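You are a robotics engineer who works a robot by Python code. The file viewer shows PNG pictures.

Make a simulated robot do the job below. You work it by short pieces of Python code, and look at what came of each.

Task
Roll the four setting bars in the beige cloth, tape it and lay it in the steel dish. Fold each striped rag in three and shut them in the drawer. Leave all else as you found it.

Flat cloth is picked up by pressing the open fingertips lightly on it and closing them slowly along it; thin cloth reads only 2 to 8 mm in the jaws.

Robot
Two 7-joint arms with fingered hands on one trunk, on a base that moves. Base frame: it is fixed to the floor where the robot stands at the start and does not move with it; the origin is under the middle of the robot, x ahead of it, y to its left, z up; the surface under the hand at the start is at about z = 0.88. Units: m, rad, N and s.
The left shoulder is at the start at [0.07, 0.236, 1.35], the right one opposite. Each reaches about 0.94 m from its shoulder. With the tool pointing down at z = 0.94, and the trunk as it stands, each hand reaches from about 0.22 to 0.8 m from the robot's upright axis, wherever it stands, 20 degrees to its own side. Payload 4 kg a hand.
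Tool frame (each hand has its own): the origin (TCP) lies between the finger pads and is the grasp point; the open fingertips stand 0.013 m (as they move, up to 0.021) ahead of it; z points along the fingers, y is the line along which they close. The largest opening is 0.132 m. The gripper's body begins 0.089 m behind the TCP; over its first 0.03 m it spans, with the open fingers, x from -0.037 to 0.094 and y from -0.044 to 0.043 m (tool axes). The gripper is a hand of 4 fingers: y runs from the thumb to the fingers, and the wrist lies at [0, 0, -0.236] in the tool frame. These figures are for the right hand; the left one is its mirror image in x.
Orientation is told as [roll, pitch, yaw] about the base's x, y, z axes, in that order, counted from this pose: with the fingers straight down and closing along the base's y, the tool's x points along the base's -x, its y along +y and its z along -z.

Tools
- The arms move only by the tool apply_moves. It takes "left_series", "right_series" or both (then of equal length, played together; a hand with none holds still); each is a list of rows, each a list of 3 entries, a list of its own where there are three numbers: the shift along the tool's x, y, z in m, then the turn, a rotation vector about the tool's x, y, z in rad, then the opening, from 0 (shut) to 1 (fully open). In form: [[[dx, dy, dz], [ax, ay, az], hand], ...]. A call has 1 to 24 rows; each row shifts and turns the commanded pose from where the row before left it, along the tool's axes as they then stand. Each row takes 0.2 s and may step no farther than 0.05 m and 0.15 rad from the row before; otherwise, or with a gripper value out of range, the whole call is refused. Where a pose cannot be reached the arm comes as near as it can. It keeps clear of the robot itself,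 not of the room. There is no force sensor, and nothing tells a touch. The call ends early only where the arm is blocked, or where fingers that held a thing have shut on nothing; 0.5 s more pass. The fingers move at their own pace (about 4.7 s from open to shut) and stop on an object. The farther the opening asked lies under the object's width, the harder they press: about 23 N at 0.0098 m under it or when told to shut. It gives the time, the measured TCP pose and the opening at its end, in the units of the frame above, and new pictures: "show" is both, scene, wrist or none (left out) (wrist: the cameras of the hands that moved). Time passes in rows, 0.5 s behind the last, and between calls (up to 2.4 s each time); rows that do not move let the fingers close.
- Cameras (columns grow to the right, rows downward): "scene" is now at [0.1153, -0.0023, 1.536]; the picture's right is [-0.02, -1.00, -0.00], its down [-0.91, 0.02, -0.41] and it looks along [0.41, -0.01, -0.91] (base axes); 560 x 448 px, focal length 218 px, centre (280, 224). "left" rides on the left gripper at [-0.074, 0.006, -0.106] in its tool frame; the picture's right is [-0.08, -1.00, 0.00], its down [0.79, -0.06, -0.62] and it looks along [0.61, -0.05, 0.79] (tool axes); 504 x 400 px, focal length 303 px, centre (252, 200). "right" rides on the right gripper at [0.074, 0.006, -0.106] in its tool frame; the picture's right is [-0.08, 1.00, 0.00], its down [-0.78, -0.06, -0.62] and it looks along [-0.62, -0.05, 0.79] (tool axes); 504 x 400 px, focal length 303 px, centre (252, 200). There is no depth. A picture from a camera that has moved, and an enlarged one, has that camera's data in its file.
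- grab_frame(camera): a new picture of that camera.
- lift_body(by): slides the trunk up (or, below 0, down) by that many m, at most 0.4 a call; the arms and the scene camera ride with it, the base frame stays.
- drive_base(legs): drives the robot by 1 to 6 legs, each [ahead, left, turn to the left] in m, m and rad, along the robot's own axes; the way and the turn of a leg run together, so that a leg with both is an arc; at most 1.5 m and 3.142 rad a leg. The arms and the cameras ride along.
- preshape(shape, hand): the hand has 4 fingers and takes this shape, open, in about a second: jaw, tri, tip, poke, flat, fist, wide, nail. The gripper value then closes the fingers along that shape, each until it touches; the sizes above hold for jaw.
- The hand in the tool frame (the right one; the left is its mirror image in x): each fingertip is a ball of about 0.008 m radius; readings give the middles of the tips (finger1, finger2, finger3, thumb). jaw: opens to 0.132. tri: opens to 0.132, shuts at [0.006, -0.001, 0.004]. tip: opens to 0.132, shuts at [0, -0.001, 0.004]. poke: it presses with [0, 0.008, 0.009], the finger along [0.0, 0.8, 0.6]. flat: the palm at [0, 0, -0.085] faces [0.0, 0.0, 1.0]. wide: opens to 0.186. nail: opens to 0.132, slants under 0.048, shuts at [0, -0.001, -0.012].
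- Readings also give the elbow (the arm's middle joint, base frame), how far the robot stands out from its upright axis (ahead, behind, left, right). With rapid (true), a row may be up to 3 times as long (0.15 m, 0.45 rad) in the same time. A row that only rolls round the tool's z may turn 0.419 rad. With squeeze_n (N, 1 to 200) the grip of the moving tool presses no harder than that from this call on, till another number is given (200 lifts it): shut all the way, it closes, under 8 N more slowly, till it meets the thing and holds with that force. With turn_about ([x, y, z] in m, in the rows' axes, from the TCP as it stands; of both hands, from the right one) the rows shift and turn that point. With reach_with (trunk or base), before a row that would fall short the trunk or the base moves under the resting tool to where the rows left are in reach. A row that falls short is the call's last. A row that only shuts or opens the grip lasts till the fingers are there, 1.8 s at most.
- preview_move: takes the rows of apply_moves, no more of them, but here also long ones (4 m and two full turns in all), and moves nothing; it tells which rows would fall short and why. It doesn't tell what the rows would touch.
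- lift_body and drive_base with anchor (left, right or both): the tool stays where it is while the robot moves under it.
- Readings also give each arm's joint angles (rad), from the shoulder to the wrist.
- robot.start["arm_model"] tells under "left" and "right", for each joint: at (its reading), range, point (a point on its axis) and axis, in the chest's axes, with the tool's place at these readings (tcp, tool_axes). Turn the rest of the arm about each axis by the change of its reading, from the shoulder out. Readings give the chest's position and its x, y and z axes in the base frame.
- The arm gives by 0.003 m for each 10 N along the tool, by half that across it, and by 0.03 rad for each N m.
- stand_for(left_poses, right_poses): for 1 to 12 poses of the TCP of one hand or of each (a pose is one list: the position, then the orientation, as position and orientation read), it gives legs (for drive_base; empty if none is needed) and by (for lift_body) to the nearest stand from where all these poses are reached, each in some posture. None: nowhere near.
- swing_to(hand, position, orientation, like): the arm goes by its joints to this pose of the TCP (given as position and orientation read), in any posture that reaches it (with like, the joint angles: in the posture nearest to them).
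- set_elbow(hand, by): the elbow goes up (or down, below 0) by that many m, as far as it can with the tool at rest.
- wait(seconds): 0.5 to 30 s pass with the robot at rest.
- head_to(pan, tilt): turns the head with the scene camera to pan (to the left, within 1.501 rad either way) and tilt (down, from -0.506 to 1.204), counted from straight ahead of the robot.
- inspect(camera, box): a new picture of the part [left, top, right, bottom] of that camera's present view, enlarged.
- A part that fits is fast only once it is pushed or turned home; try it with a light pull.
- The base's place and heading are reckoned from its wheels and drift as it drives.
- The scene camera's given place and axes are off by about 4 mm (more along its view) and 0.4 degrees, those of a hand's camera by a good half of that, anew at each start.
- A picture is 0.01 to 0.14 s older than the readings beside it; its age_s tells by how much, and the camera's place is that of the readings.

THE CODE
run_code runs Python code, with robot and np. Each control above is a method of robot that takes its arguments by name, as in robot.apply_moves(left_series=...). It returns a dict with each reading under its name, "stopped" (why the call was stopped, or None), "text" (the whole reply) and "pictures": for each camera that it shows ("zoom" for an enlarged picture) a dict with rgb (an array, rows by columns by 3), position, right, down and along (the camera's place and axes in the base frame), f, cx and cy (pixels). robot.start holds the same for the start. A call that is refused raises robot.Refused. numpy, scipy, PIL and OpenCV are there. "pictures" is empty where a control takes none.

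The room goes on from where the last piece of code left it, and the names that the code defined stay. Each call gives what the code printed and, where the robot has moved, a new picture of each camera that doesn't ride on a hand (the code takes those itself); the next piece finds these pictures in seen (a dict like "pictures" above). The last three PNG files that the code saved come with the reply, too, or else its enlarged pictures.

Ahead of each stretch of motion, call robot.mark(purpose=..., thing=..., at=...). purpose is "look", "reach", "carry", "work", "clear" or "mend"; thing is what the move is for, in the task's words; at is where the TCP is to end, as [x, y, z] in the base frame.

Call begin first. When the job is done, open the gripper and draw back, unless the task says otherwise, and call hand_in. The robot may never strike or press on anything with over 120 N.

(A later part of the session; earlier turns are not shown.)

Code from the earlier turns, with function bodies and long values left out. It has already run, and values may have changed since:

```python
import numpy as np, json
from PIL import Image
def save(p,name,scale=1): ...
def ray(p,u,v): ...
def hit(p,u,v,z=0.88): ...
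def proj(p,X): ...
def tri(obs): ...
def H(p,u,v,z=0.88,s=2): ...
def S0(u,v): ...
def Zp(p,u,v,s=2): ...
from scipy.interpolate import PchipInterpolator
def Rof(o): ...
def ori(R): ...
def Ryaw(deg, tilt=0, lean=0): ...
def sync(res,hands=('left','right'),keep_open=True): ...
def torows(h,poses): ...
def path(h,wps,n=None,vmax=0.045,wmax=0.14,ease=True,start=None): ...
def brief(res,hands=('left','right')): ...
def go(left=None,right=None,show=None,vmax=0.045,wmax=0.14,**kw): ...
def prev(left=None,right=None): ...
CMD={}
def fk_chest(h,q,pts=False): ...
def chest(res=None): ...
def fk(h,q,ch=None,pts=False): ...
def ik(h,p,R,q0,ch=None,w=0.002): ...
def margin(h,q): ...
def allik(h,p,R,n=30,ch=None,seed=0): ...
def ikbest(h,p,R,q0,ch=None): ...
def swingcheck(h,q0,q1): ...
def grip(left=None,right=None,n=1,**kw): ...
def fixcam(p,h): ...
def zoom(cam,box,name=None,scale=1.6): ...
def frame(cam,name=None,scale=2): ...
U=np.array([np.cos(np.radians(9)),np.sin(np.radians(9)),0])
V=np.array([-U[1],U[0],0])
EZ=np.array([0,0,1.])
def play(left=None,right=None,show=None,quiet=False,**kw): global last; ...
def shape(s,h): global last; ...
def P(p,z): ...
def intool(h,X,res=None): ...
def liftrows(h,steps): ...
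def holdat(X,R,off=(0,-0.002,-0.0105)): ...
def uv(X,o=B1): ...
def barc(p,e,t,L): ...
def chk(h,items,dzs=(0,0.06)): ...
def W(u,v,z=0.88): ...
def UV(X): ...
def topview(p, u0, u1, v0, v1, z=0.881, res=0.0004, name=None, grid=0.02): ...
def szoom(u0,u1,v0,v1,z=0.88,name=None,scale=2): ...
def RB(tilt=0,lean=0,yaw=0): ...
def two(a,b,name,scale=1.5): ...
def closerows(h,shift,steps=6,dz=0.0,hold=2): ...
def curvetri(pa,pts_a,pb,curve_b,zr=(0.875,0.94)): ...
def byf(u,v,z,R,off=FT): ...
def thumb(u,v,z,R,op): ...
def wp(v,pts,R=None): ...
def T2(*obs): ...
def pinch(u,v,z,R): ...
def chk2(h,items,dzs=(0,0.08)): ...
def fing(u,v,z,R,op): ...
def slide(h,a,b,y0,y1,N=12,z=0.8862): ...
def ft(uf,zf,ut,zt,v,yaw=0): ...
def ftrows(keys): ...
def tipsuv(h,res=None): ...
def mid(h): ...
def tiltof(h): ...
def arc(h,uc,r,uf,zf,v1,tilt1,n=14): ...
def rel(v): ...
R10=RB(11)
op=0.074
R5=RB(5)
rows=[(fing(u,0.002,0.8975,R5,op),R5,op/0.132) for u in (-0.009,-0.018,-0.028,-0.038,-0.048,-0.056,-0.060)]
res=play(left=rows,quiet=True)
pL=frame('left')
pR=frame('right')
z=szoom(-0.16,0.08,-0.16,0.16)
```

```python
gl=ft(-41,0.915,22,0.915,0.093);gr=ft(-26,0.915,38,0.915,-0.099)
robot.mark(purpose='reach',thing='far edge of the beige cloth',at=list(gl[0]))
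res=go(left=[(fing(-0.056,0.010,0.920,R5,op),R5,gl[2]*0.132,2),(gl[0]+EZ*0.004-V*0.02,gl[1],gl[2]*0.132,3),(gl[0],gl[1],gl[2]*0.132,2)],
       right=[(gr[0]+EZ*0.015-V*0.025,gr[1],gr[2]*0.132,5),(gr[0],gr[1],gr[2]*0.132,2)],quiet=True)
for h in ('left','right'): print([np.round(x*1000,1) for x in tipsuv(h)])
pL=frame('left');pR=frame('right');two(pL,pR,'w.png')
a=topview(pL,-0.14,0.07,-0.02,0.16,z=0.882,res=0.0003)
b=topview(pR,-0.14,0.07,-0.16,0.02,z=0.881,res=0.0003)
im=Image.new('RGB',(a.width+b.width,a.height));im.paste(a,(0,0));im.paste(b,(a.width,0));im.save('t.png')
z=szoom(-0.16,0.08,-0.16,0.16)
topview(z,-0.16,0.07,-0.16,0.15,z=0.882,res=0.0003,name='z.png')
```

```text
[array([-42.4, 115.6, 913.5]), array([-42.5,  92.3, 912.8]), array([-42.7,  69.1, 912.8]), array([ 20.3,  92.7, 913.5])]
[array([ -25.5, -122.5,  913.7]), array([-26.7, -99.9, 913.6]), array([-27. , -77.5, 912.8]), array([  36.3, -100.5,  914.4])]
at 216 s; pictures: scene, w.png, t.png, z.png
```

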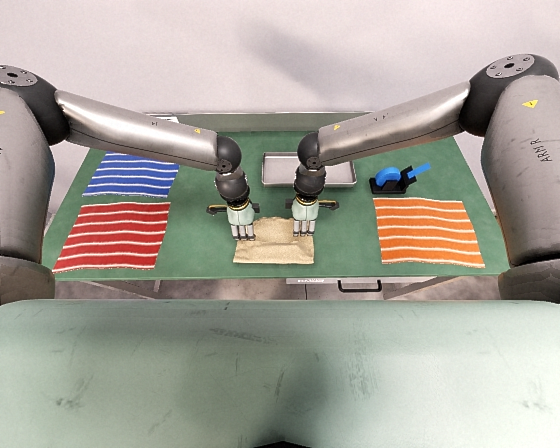

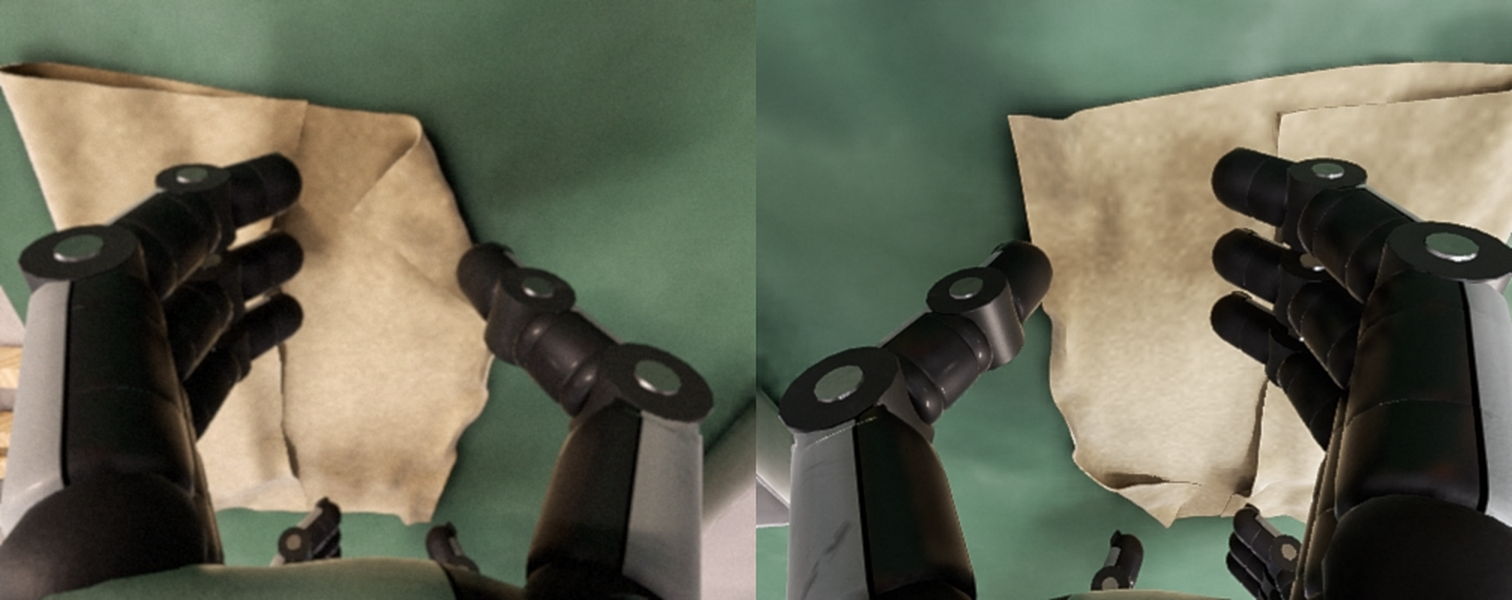

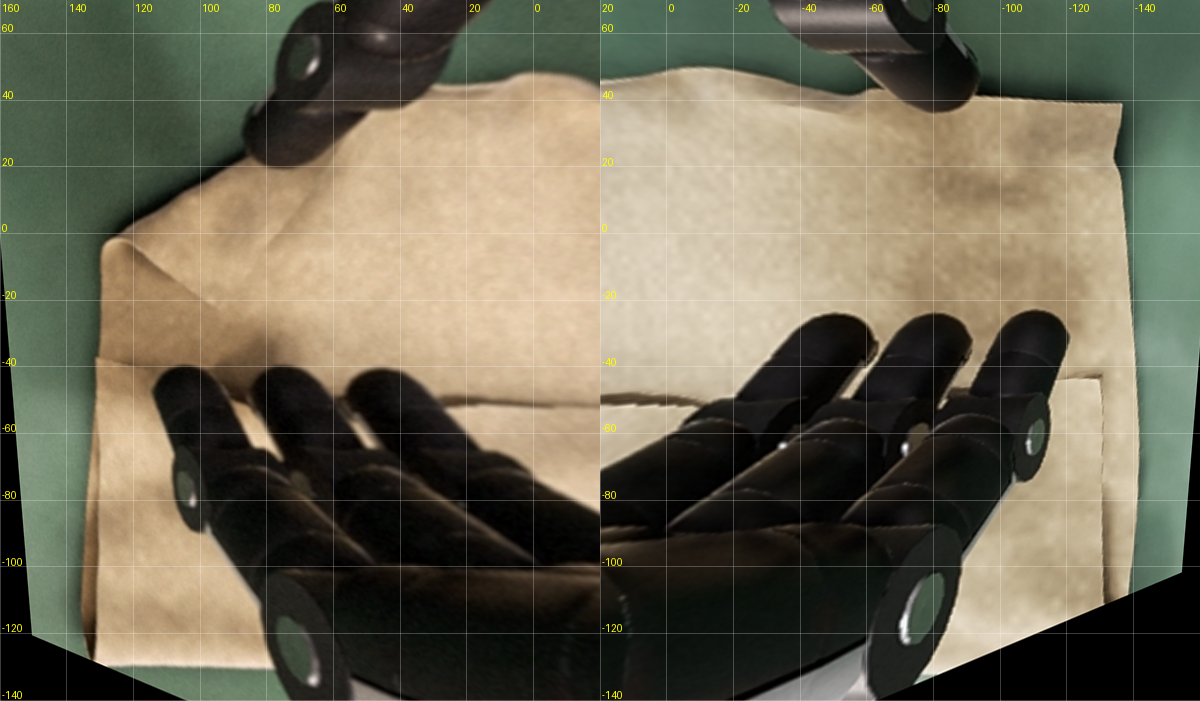

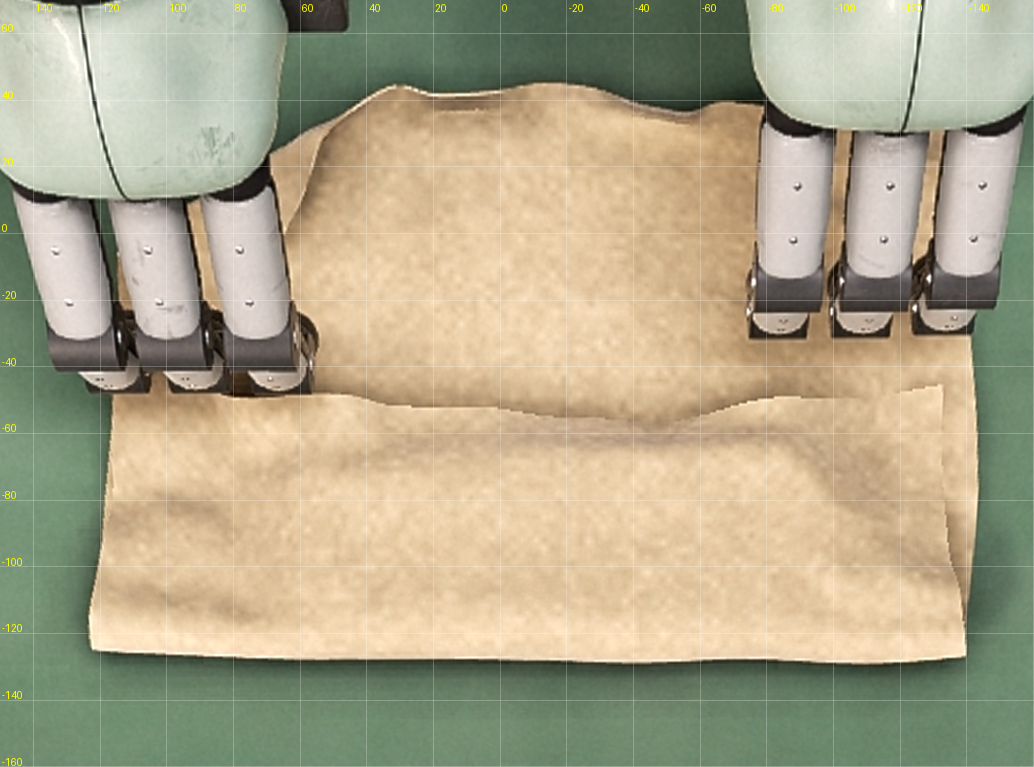

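```python
a=zoom('left',[230,230,350,360]);b=zoom('right',[150,60,270,360])
save(a,'a.png',2);save(b,'b.png',2)
print(a['rgb'].shape,b['rgb'].shape)
print(T2((pL,435/1.5,523/1.5),(pR,(1008-756)/1.5,115/1.5)))
print(UV(pL['position']),UV(pR['position']))
```

```text
(400, 504, 3) (400, 504, 3)
(array([ 0.0422, -0.1353,  0.8768]), array([0.002, 0.002]))
[-0.0159  0.1709  1.028 ] [ 0.0006 -0.174   1.0239]
at 216 s; pictures: a.png, b.png
```

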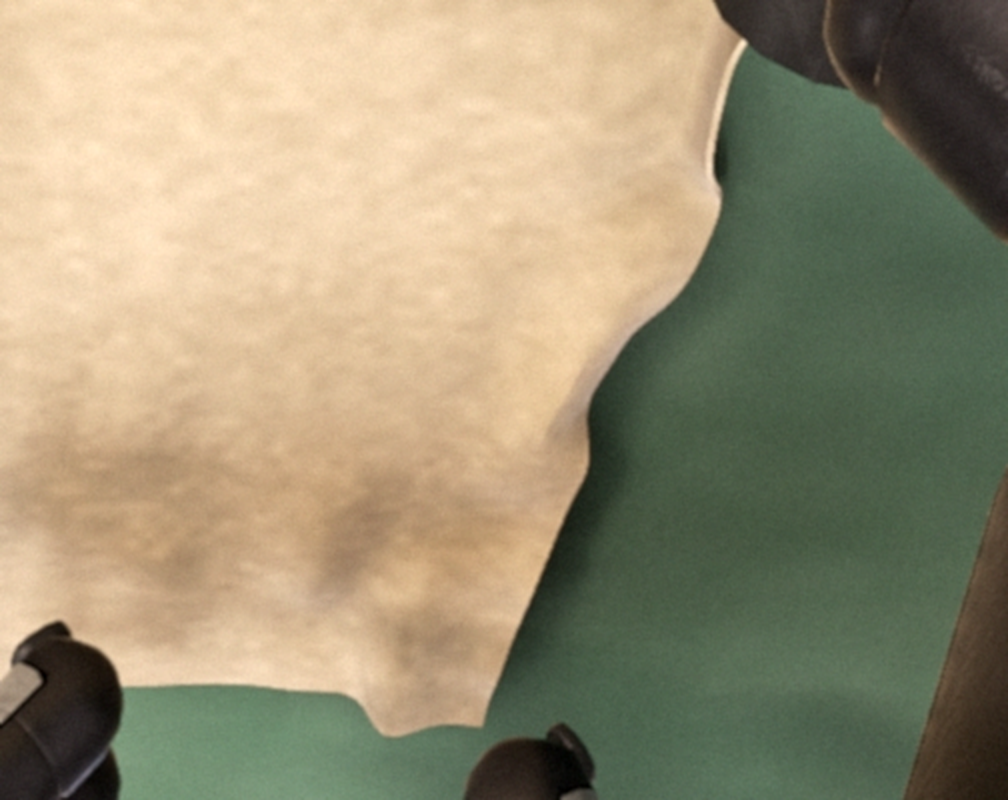

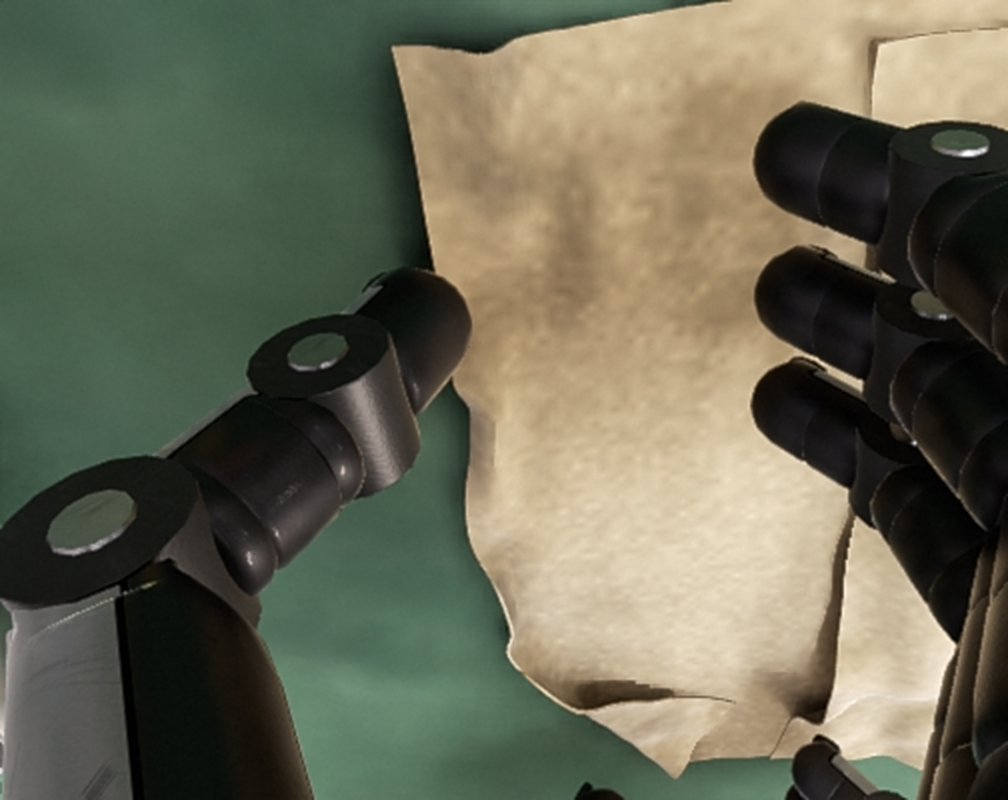

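```python
L=ftrows([(0,-41,0.915,22,0.915,0.093,0),(2,-24,0.901,31,0.901,0.093,0),(4,-22,0.8868,31,0.8875,0.093,0),(7,-22,0.8868,31,0.8875,0.093,0)])
Rr=ftrows([(0,-26,0.915,38,0.915,-0.099,0),(2,-24,0.900,37,0.900,-0.099,0),(4,-24,0.8862,37,0.8858,-0.099,0),(5,-24,0.8862,37,0.8858,-0.099,0)])
for k in range(1,11):
    Rr.append(ft(-24,0.8862+0.0001*k,37-4.3*k,0.8858+0.0001*k,-0.099))
for k in range(1,9):
    L.append(ft(-22,0.8868+0.0001*k,31-4.375*k,0.8875,0.093))
L+= [(L[-1][0],L[-1][1],0.0)]*3;Rr+=[(Rr[-1][0],Rr[-1][1],0.0)]*3
print([round(np.degrees(ori(r[1])[0]),1) for r in L],[round(np.degrees(ori(r[1])[0]),1) for r in Rr])
robot.mark(purpose='reach',thing='far edge of the beige cloth',at=list(L[-1][0]))
res=play(left=L,right=Rr,quiet=True,squeeze_n=15)
print(res['stopped'])
for h in ('left','right'): 
    t=tipsuv(h);print([np.round(x*1000,1) for x in t],np.linalg.norm(t[1]-t[3]),res[h+'_opening'])
pL=frame('left');pR=frame('right');two(pL,pR,'w.png')
z=szoom(-0.16,0.08,-0.16,0.16)
topview(z,-0.16,0.07,-0.16,0.15,z=0.882,res=0.0003,name='z.png')
```

```text
[np.float64(1.1), np.float64(1.0), np.float64(0.6), np.float64(0.3), np.float64(0.3), np.float64(0.3), np.float64(0.3), np.float64(0.5), np.float64(0.6), np.float64(0.9), np.float64(1.1), np.float64(1.5), np.float64(1.9), np.float64(2.6), np.float64(3.5), np.float64(3.5), np.float64(3.5), np.float64(3.5)] [np.float64(0.9), np.float64(0.9), np.float64(1.2), np.float64(1.3), np.float64(1.3), np.float64(1.4), np.float64(1.5), np.float64(1.7), np.float64(1.8), np.float64(2.0), np.float64(2.3), np.float64(2.6), np.float64(3.0), np.float64(3.6), np.float64(4.5), np.float64(4.5), np.float64(4.5), np.float64(4.5)]
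None
[array([-18. , 115.2, 890.1]), array([-27.1,  91.6, 887.6]), array([-17.8,  70. , 890.2]), array([ -9.8,  92.5, 891.4])] 0.017735275582860283 0.0032
[array([ -17. , -121.7,  890.6]), array([-26.6, -99.3, 888.8]), array([-18.8, -75.7, 889.4]), array([  -9.6, -100.2,  890.6])] 0.017118703221914906 0.004
at 220 s; pictures: scene, w.png, z.png
```

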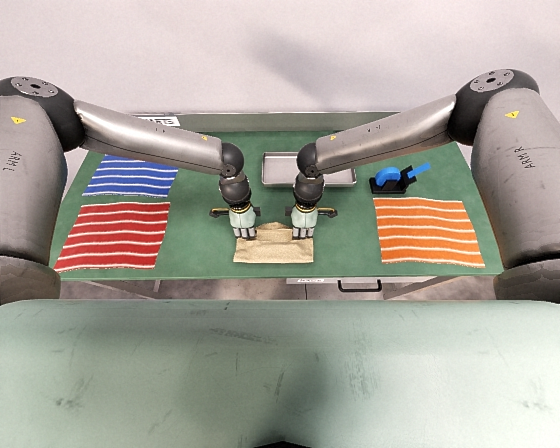

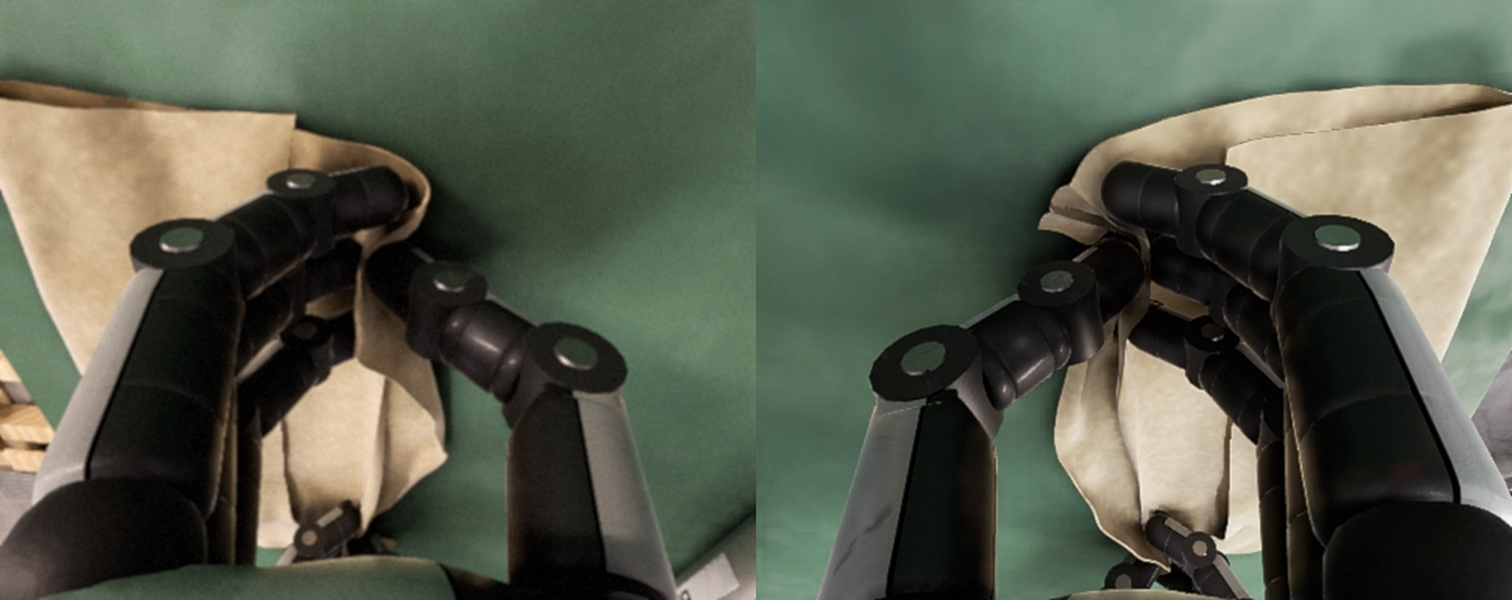

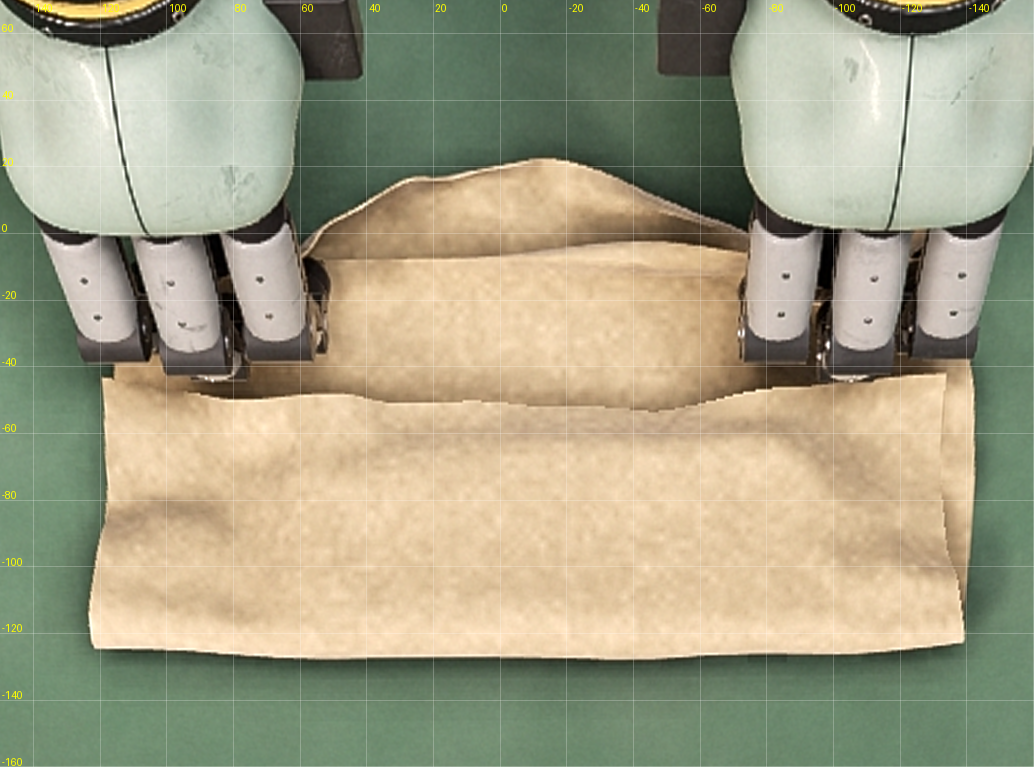

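```python
def arc2(h,uc,r,uf,zf,v1,tilt1,n=13):
    m=mid(h);X0=UV(CMD[h][0]+CMD[h][1]@m);t0=tiltof(h)
    K=[(0,X0[0],X0[2],X0[1],t0)]
    for k,th,f in ((3,35,0.15),(6,68,0.4),(9,102,0.7)):
        K.append((k,uc+r*np.cos(np.radians(th)),0.881+r*np.sin(np.radians(th)),X0[1]+(v1-X0[1])*min(1,f*2),t0+(tilt1-t0)*f))
    K.append((n,uf,zf,v1,tilt1))
    K=np.array(K);f=PchipInterpolator(K[:,0],K[:,1:]);out=[]
    for i in range(1,n+1):
        u,z,v,t=f(i);R=RB(t);out.append((W(u,v,z)-R@m,R,0.0))
    return out
L=arc2('left',-0.066,0.048,-0.098,0.913,0.096,25);Rr=arc2('right',-0.063,0.046,-0.094,0.913,-0.103,25)
robot.mark(purpose='work',thing='beige cloth: wrap the tail over the bars',at=list(L[-1][0]))
res=play(left=L,right=Rr,quiet=True)
print(res['stopped'])
for h in ('left','right'): 
    t=tipsuv(h);print([np.round(x*1000,1) for x in t],np.linalg.norm(t[1]-t[3]),res[h+'_opening'])
pL=frame('left');pR=frame('right');two(pL,pR,'w.png')
z=szoom(-0.18,0.02,-0.16,0.16)
topview(z,-0.18,0.02,-0.16,0.15,z=0.894,res=0.0003,name='z.png')
```

```text
None
[array([-97.4, 118.2, 912.4]), array([-106.6,   95.4,  904.4]), array([-97.2,  72.7, 912.9]), array([-94.4,  95.3, 915.1])] 0.016227754003558255 0.0
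[array([ -92. , -125.6,  912.7]), array([-100.5, -103. ,  905.6]), array([-93.8, -78.9, 910.4]), array([ -86.4, -103.3,  916.2])] 0.017642562172201667 0.0028
at 223 s; pictures: scene, w.png, z.png
```

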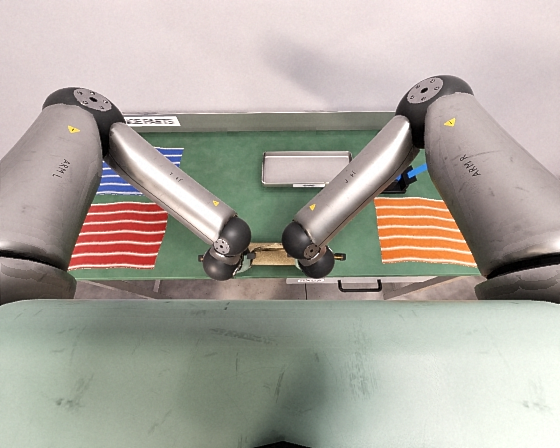

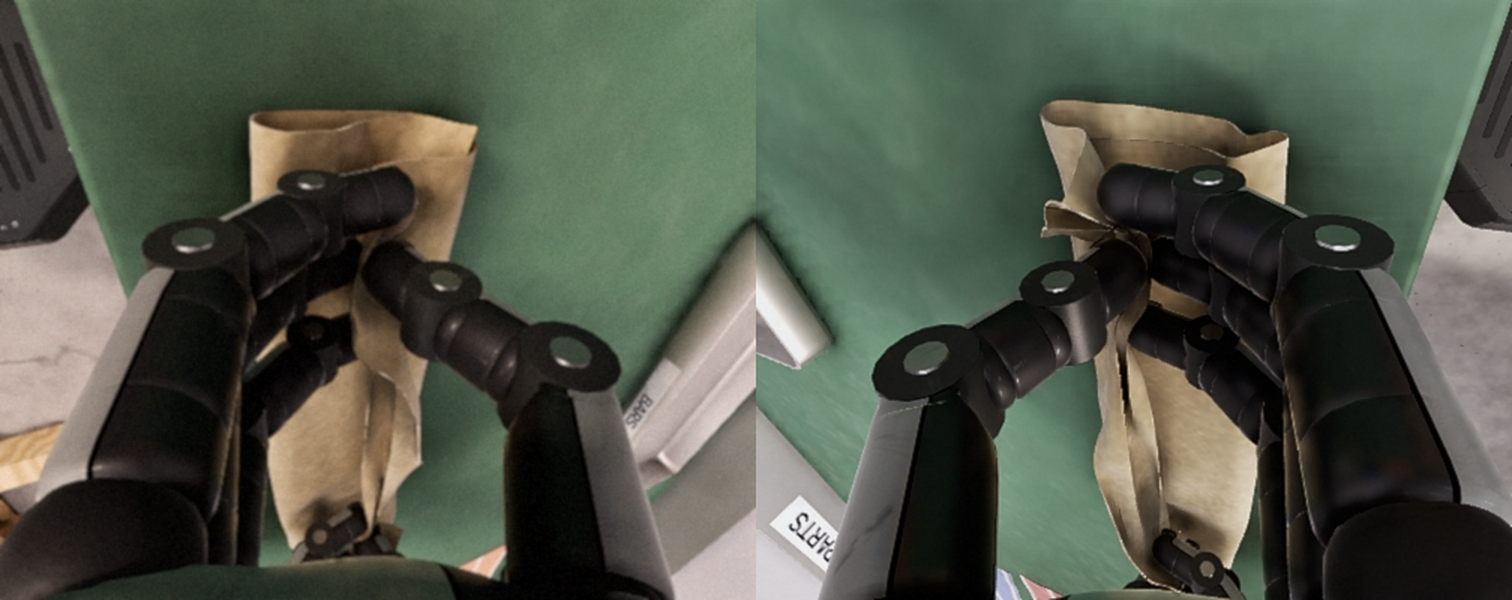

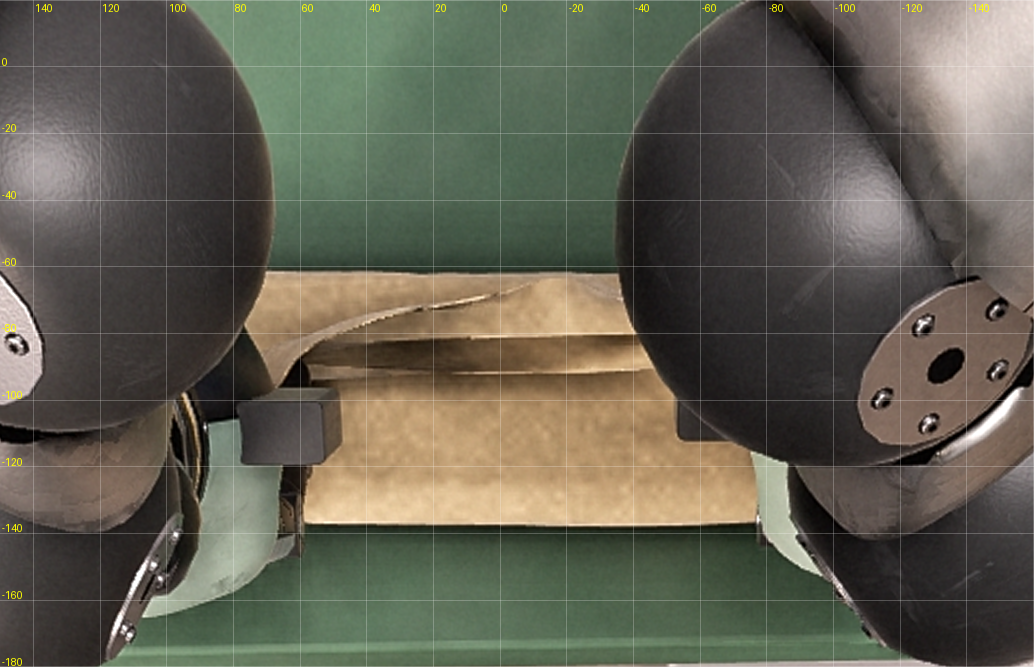

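```python
a=zoom('left',[150,50,350,210],'a.png',2);b=zoom('right',[170,50,370,210],'b.png',2)
c=zoom('left',[170,220,320,380]);d=zoom('right',[200,200,350,400])
im=Image.new('RGB',(c['rgb'].shape[1]+d['rgb'].shape[1],max(c['rgb'].shape[0],d['rgb'].shape[0])));im.paste(Image.fromarray(c['rgb'].astype('uint8')),(0,0));im.paste(Image.fromarray(d['rgb'].astype('uint8')),(c['rgb'].shape[1],0));im.resize((int(im.width*1.6),int(im.height*1.6))).save('c.png')
```

```text
at 223 s; pictures: a.png, b.png, c.png
```

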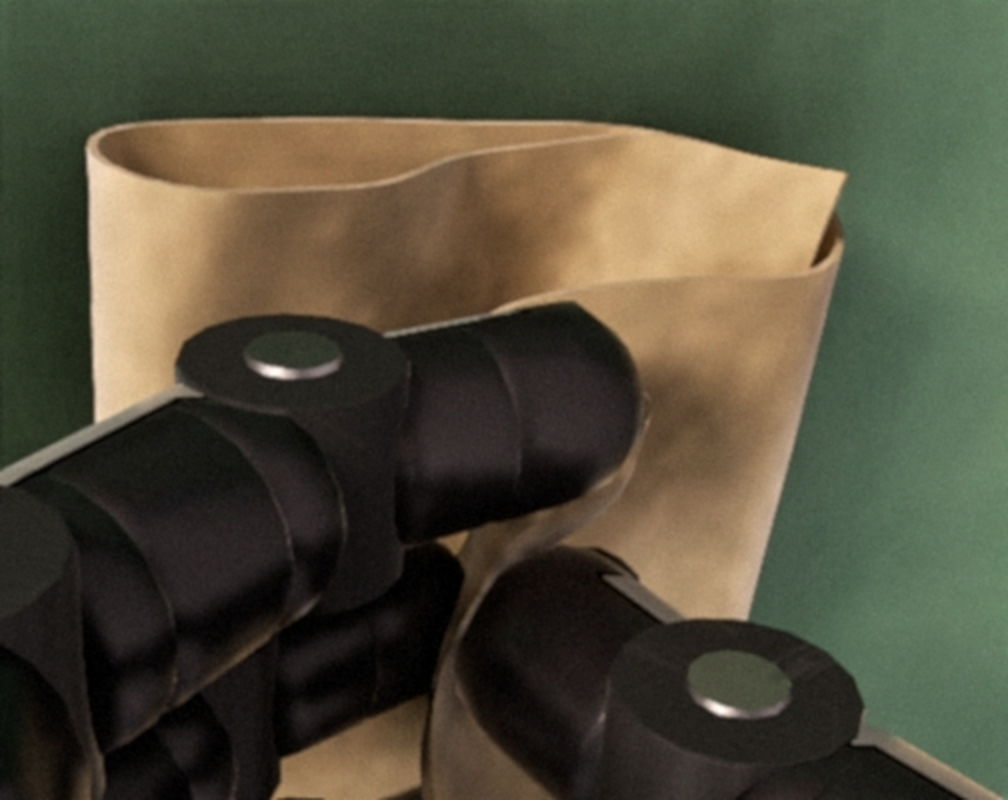

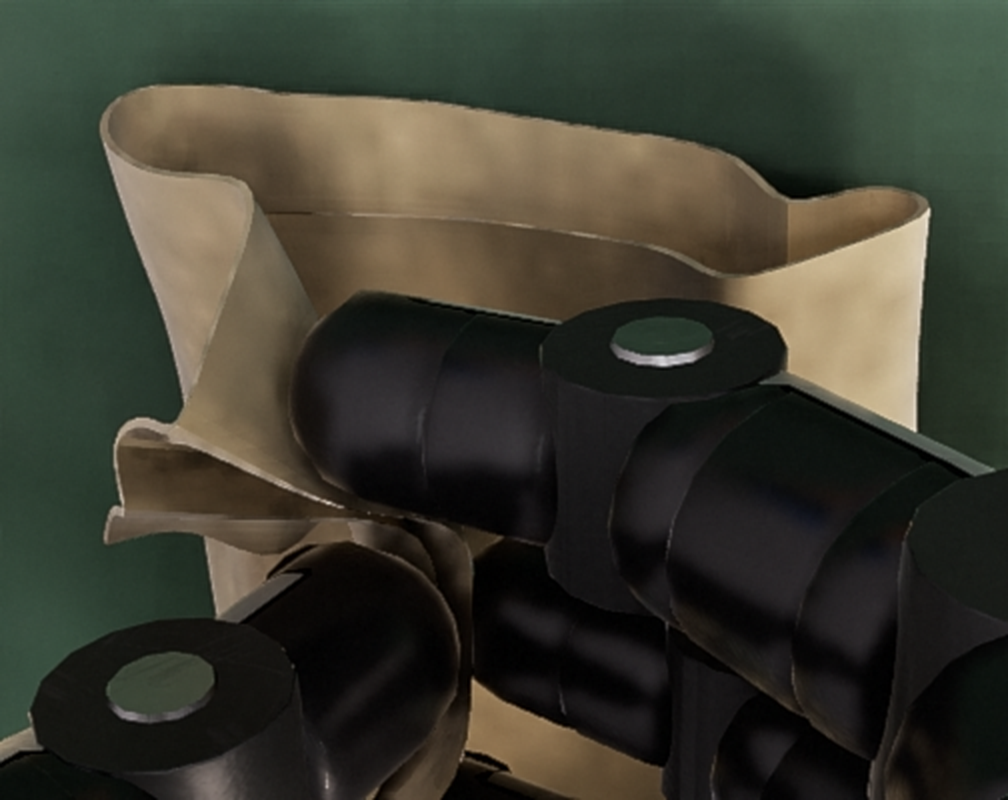

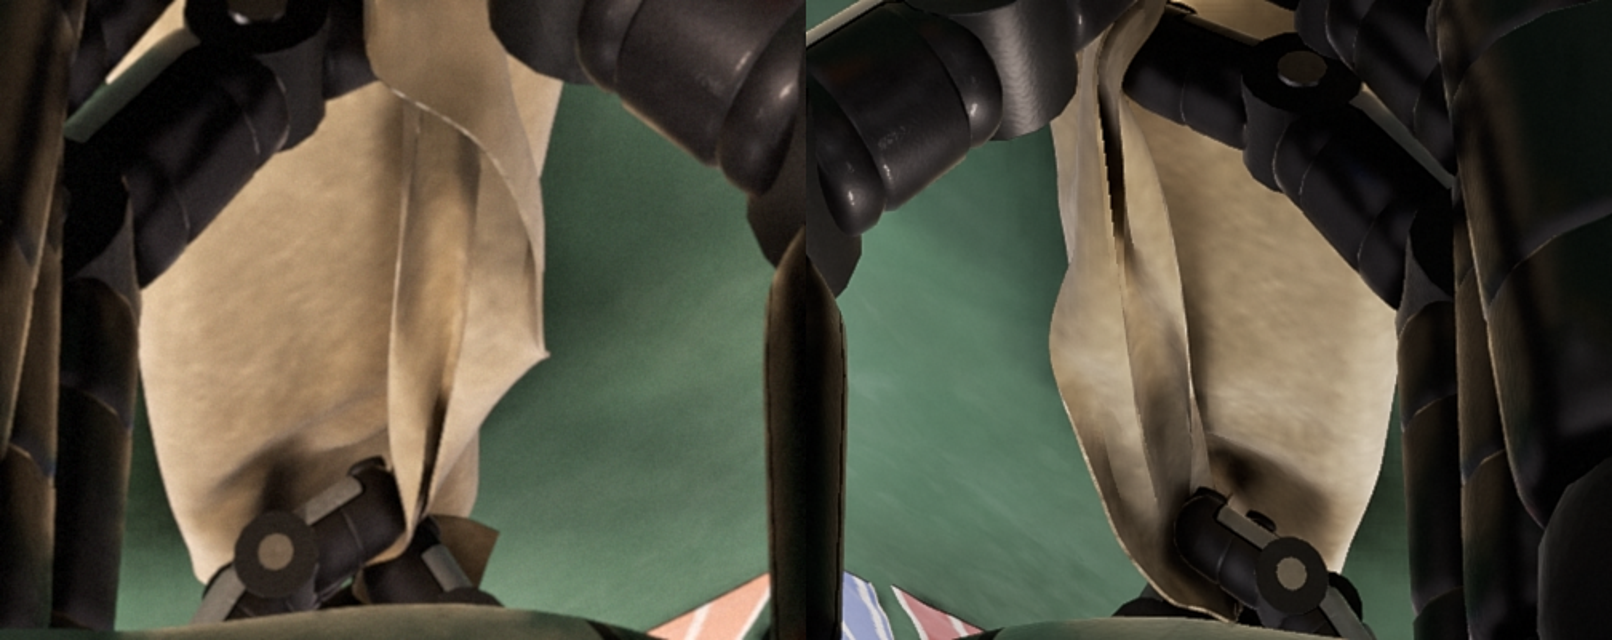

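```python
S={}
for h,v in (('left',0.096),('right',-0.103)):
    p,R,o=CMD[h];rows=[(p-U*s+EZ*dz,R,0.0) for s,dz in ((0.003,0.003),(0.009,0.004),(0.014,0.004),(0.016,0.004))]
    S[h]=rows
robot.mark(purpose='work',thing='beige cloth: snug the wrap',at=list(S['left'][-1][0]))
res=play(left=S['left'],right=S['right'],quiet=True)
for h in ('left','right'): 
    t=tipsuv(h);print([np.round(x*1000,1) for x in t],np.linalg.norm(t[1]-t[3]),res[h+'_opening'])
pL=frame('left');pR=frame('right');two(pL,pR,'w.png')
z=szoom(-0.18,0.02,-0.16,0.16)
topview(z,-0.18,0.02,-0.16,0.15,z=0.894,res=0.0003,name='z.png')
```

```text
[array([-112.1,  118.2,  916.6]), array([-121.4,   95.5,  908.5]), array([-112.9,   72.4,  915.9]), array([-109.2,   95.3,  919.2])] 0.01622867831956751 0.0
[array([-107.7, -125.4,  916.4]), array([-116.3, -102.8,  909.4]), array([-109.6,  -78.7,  914.3]), array([-102.1, -103.1,  920. ])] 0.017722584461641062 0.0028
at 225 s; pictures: scene, w.png, z.png
```

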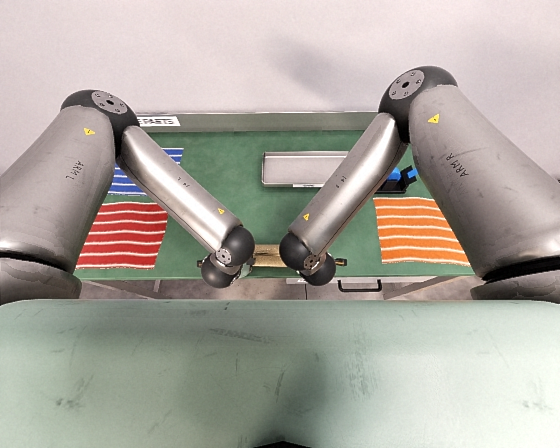

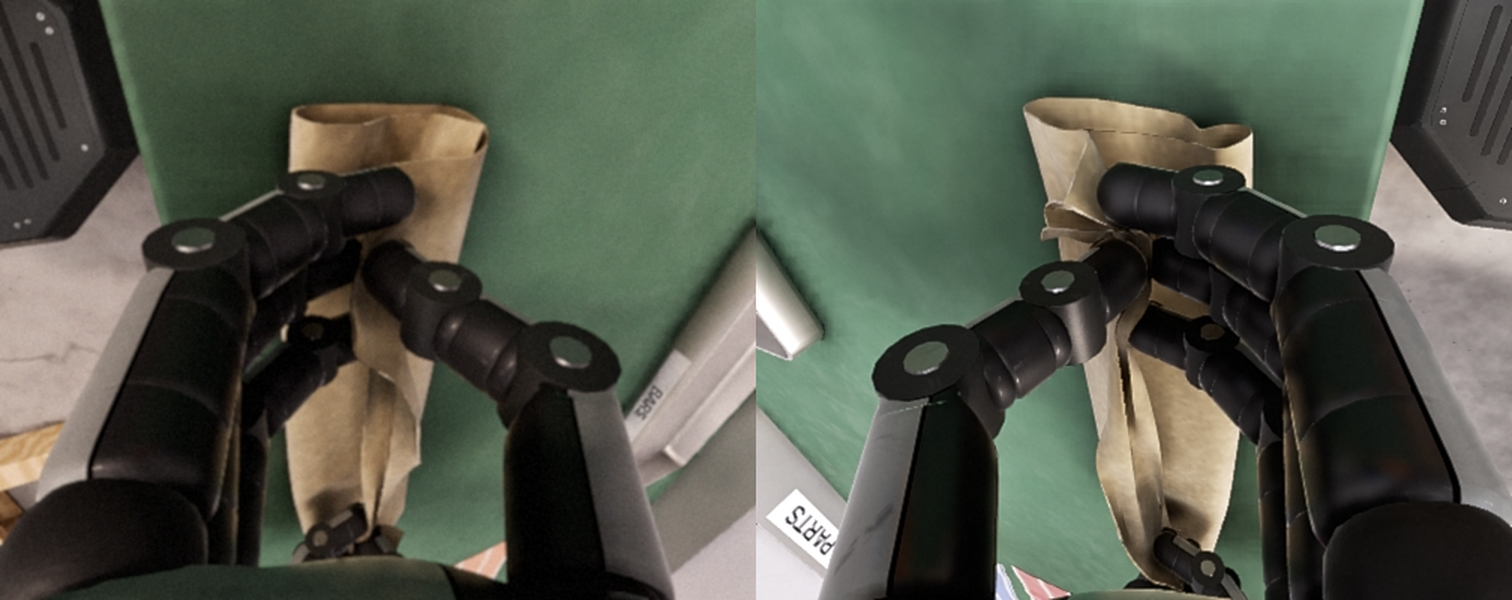

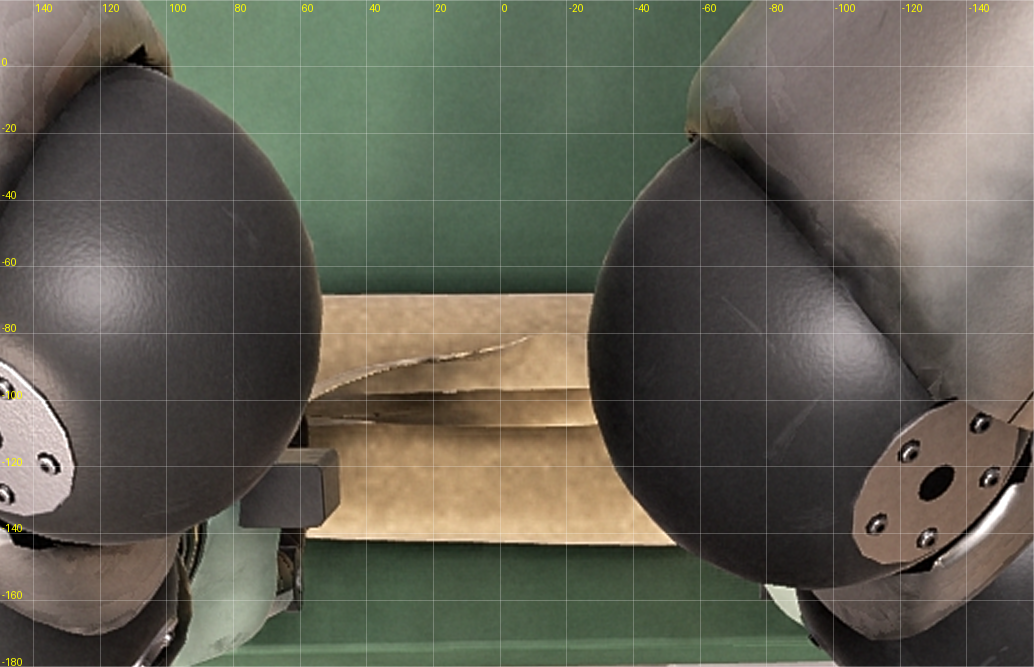

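```python
L=ftrows([(0,-120,0.911,-104,0.919,0.096,0),(3,-133,0.910,-101,0.921,0.096,0),(7,-152,0.910,-97,0.923,0.096,0)])
Rr=ftrows([(0,-116,0.911,-100,0.919,-0.103,0),(3,-128,0.910,-96,0.921,-0.103,0),(7,-147,0.910,-92,0.923,-0.103,0)])
print(np.round((L[0][0]-CMD['left'][0])*1000,1),np.round((Rr[0][0]-CMD['right'][0])*1000,1),[round(np.degrees(ori(r[1])[0]),1) for r in L])
robot.mark(purpose='clear',thing='beige cloth',at=list(L[-1][0]))
res=play(left=L,right=Rr,quiet=True)
for h in ('left','right'): 
    t=tipsuv(h);print([np.round(x*1000,1) for x in t],np.linalg.norm(t[1]-t[3]),res[h+'_opening'])
pL=frame('left');pR=frame('right');two(pL,pR,'w.png')
z=szoom(-0.18,0.02,-0.16,0.16)
topview(z,-0.18,0.02,-0.16,0.15,z=0.894,res=0.0003,name='z.png')
```

```text
[-4.2 -1.  -1.7] [-3.4 -1.  -1.9] [np.float64(-20.9), np.float64(-19.1), np.float64(-17.3), np.float64(-15.6), np.float64(-14.3), np.float64(-13.2), np.float64(-12.3)]
[array([-151.2,  118.4,  909.4]), array([-150.9,   95.1,  908.7]), array([-152.2,   71.8,  909.4]), array([-100. ,   94.3,  921.5])] 0.05249085634660575 0.0344
[array([-146. , -126. ,  909.3]), array([-145.5, -103. ,  908.4]), array([-144.6,  -80.1,  908.7]), array([ -92.6, -103.3,  920.3])] 0.05422278119019716 0.0358
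at 227 s; pictures: scene, w.png, z.png
```

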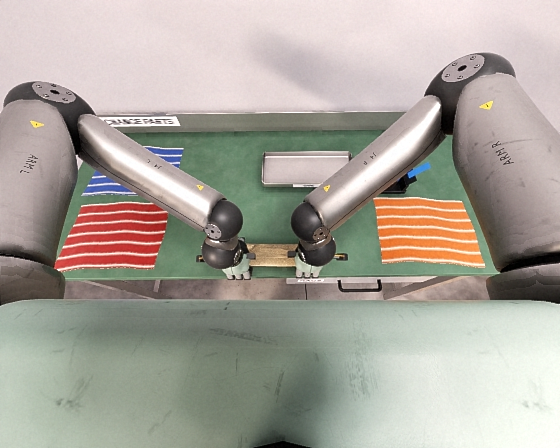

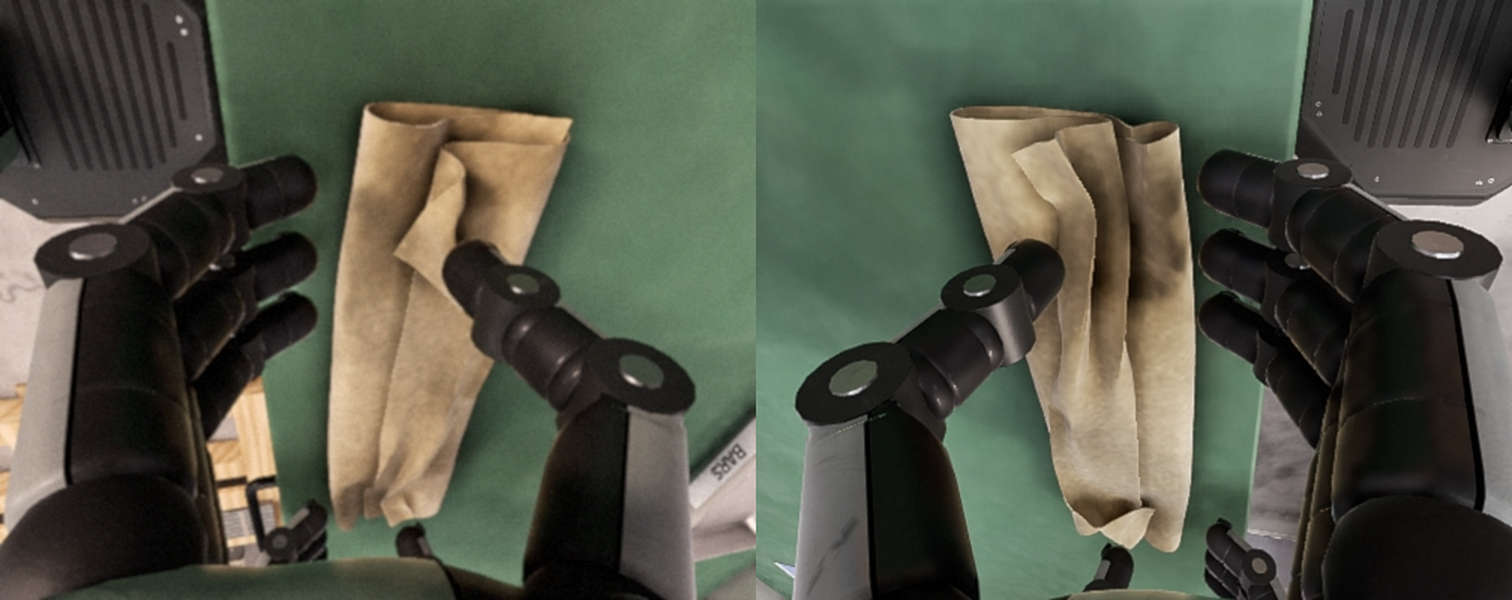

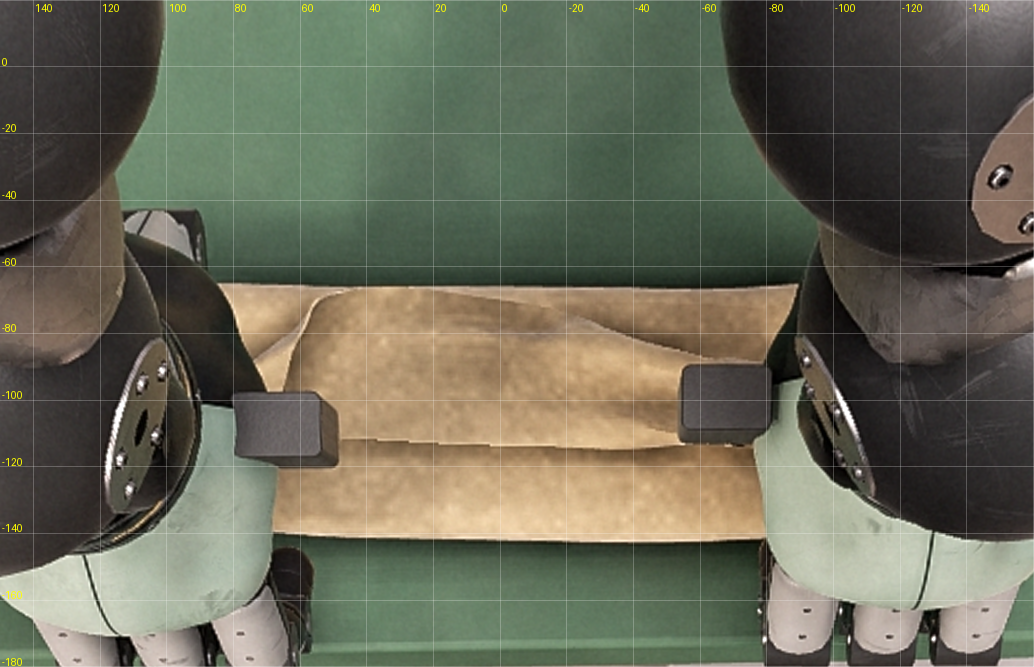

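```python
L=ftrows([(0,-152,0.910,-97,0.923,0.096,0),(2,-138,0.928,-82,0.935,0.085,0),(5,-106,0.934,-52,0.924,0.054,0),(7,-103,0.922,-51,0.9072,0.052,0),(9,-124,0.922,-72,0.9072,0.052,0),(14,-204,0.922,-152,0.9072,0.052,0),(16,-222,0.918,-169,0.903,0.052,0)])
Rr=ftrows([(0,-147,0.910,-92,0.923,-0.103,0),(2,-134,0.928,-78,0.935,-0.100,0),(5,-102,0.934,-48,0.924,-0.092,0),(7,-99,0.919,-47,0.904,-0.090,0),(9,-120,0.919,-68,0.904,-0.090,0),(14,-200,0.919,-148,0.904,-0.090,0),(16,-218,0.918,-165,0.903,-0.090,0)])
print([round(np.degrees(ori(r[1])[0]),1) for r in L])
print(robot.preview_move(left_series=torows('left',L),right_series=torows('right',Rr))['text'])
```

```text
[np.float64(-9.5), np.float64(-6.1), np.float64(-1.3), np.float64(5.2), np.float64(11.5), np.float64(15.7), np.float64(16.9), np.float64(16.9), np.float64(16.9), np.float64(17.0), np.float64(17.0), np.float64(17.0), np.float64(17.0), np.float64(16.9), np.float64(16.9), np.float64(16.8)]
every row is in reach
left fingertips at the last pose, as now bent (base frame): [[0.073, 0.163, 0.917], [0.077, 0.141, 0.917], [0.08, 0.118, 0.916], [0.13, 0.149, 0.901]]
right fingertips at the last pose, as now bent (base frame): [[0.108, -0.021, 0.917], [0.105, 0.001, 0.916], [0.101, 0.024, 0.916], [0.158, 0.01, 0.901]]
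at 227 s; pictures: scene
```

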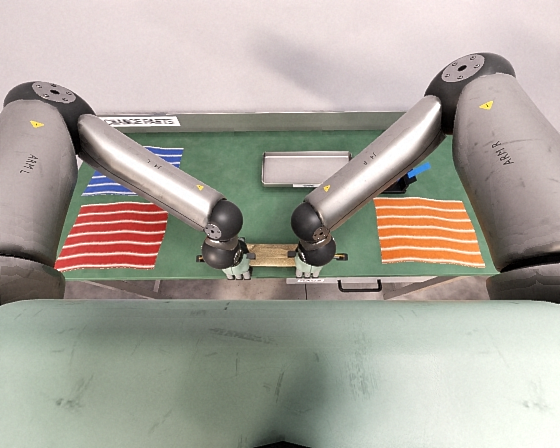

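```python
robot.mark(purpose='work',thing='beige cloth: smooth the end of the tail forward',at=list(L[-1][0]))
res=play(left=L,right=Rr,quiet=True)
print(res['stopped'])
for h in ('left','right'): 
    t=tipsuv(h);print([np.round(x*1000,1) for x in t],np.linalg.norm(t[1]-t[3]),res[h+'_opening'])
pL=frame('left');pR=frame('right');two(pL,pR,'w.png')
z=szoom(-0.22,0.0,-0.16,0.16)
topview(z,-0.22,-0.02,-0.16,0.15,z=0.894,res=0.0003,name='z.png')
```

```text
None
[array([-223.6,   74.3,  915.9]), array([-223.3,   51.8,  915.9]), array([-223.4,   28.2,  917.3]), array([-171.5,   51.1,  902.1])] 0.05361128612521807 0.0362
[array([-217.9, -113.6,  917.6]), array([-217.8,  -90.6,  916.7]), array([-216.8,  -67.7,  916.6]), array([-166.9,  -90.8,  901.1])] 0.05323729895477417 0.0356
at 231 s; pictures: scene, w.png, z.png
```

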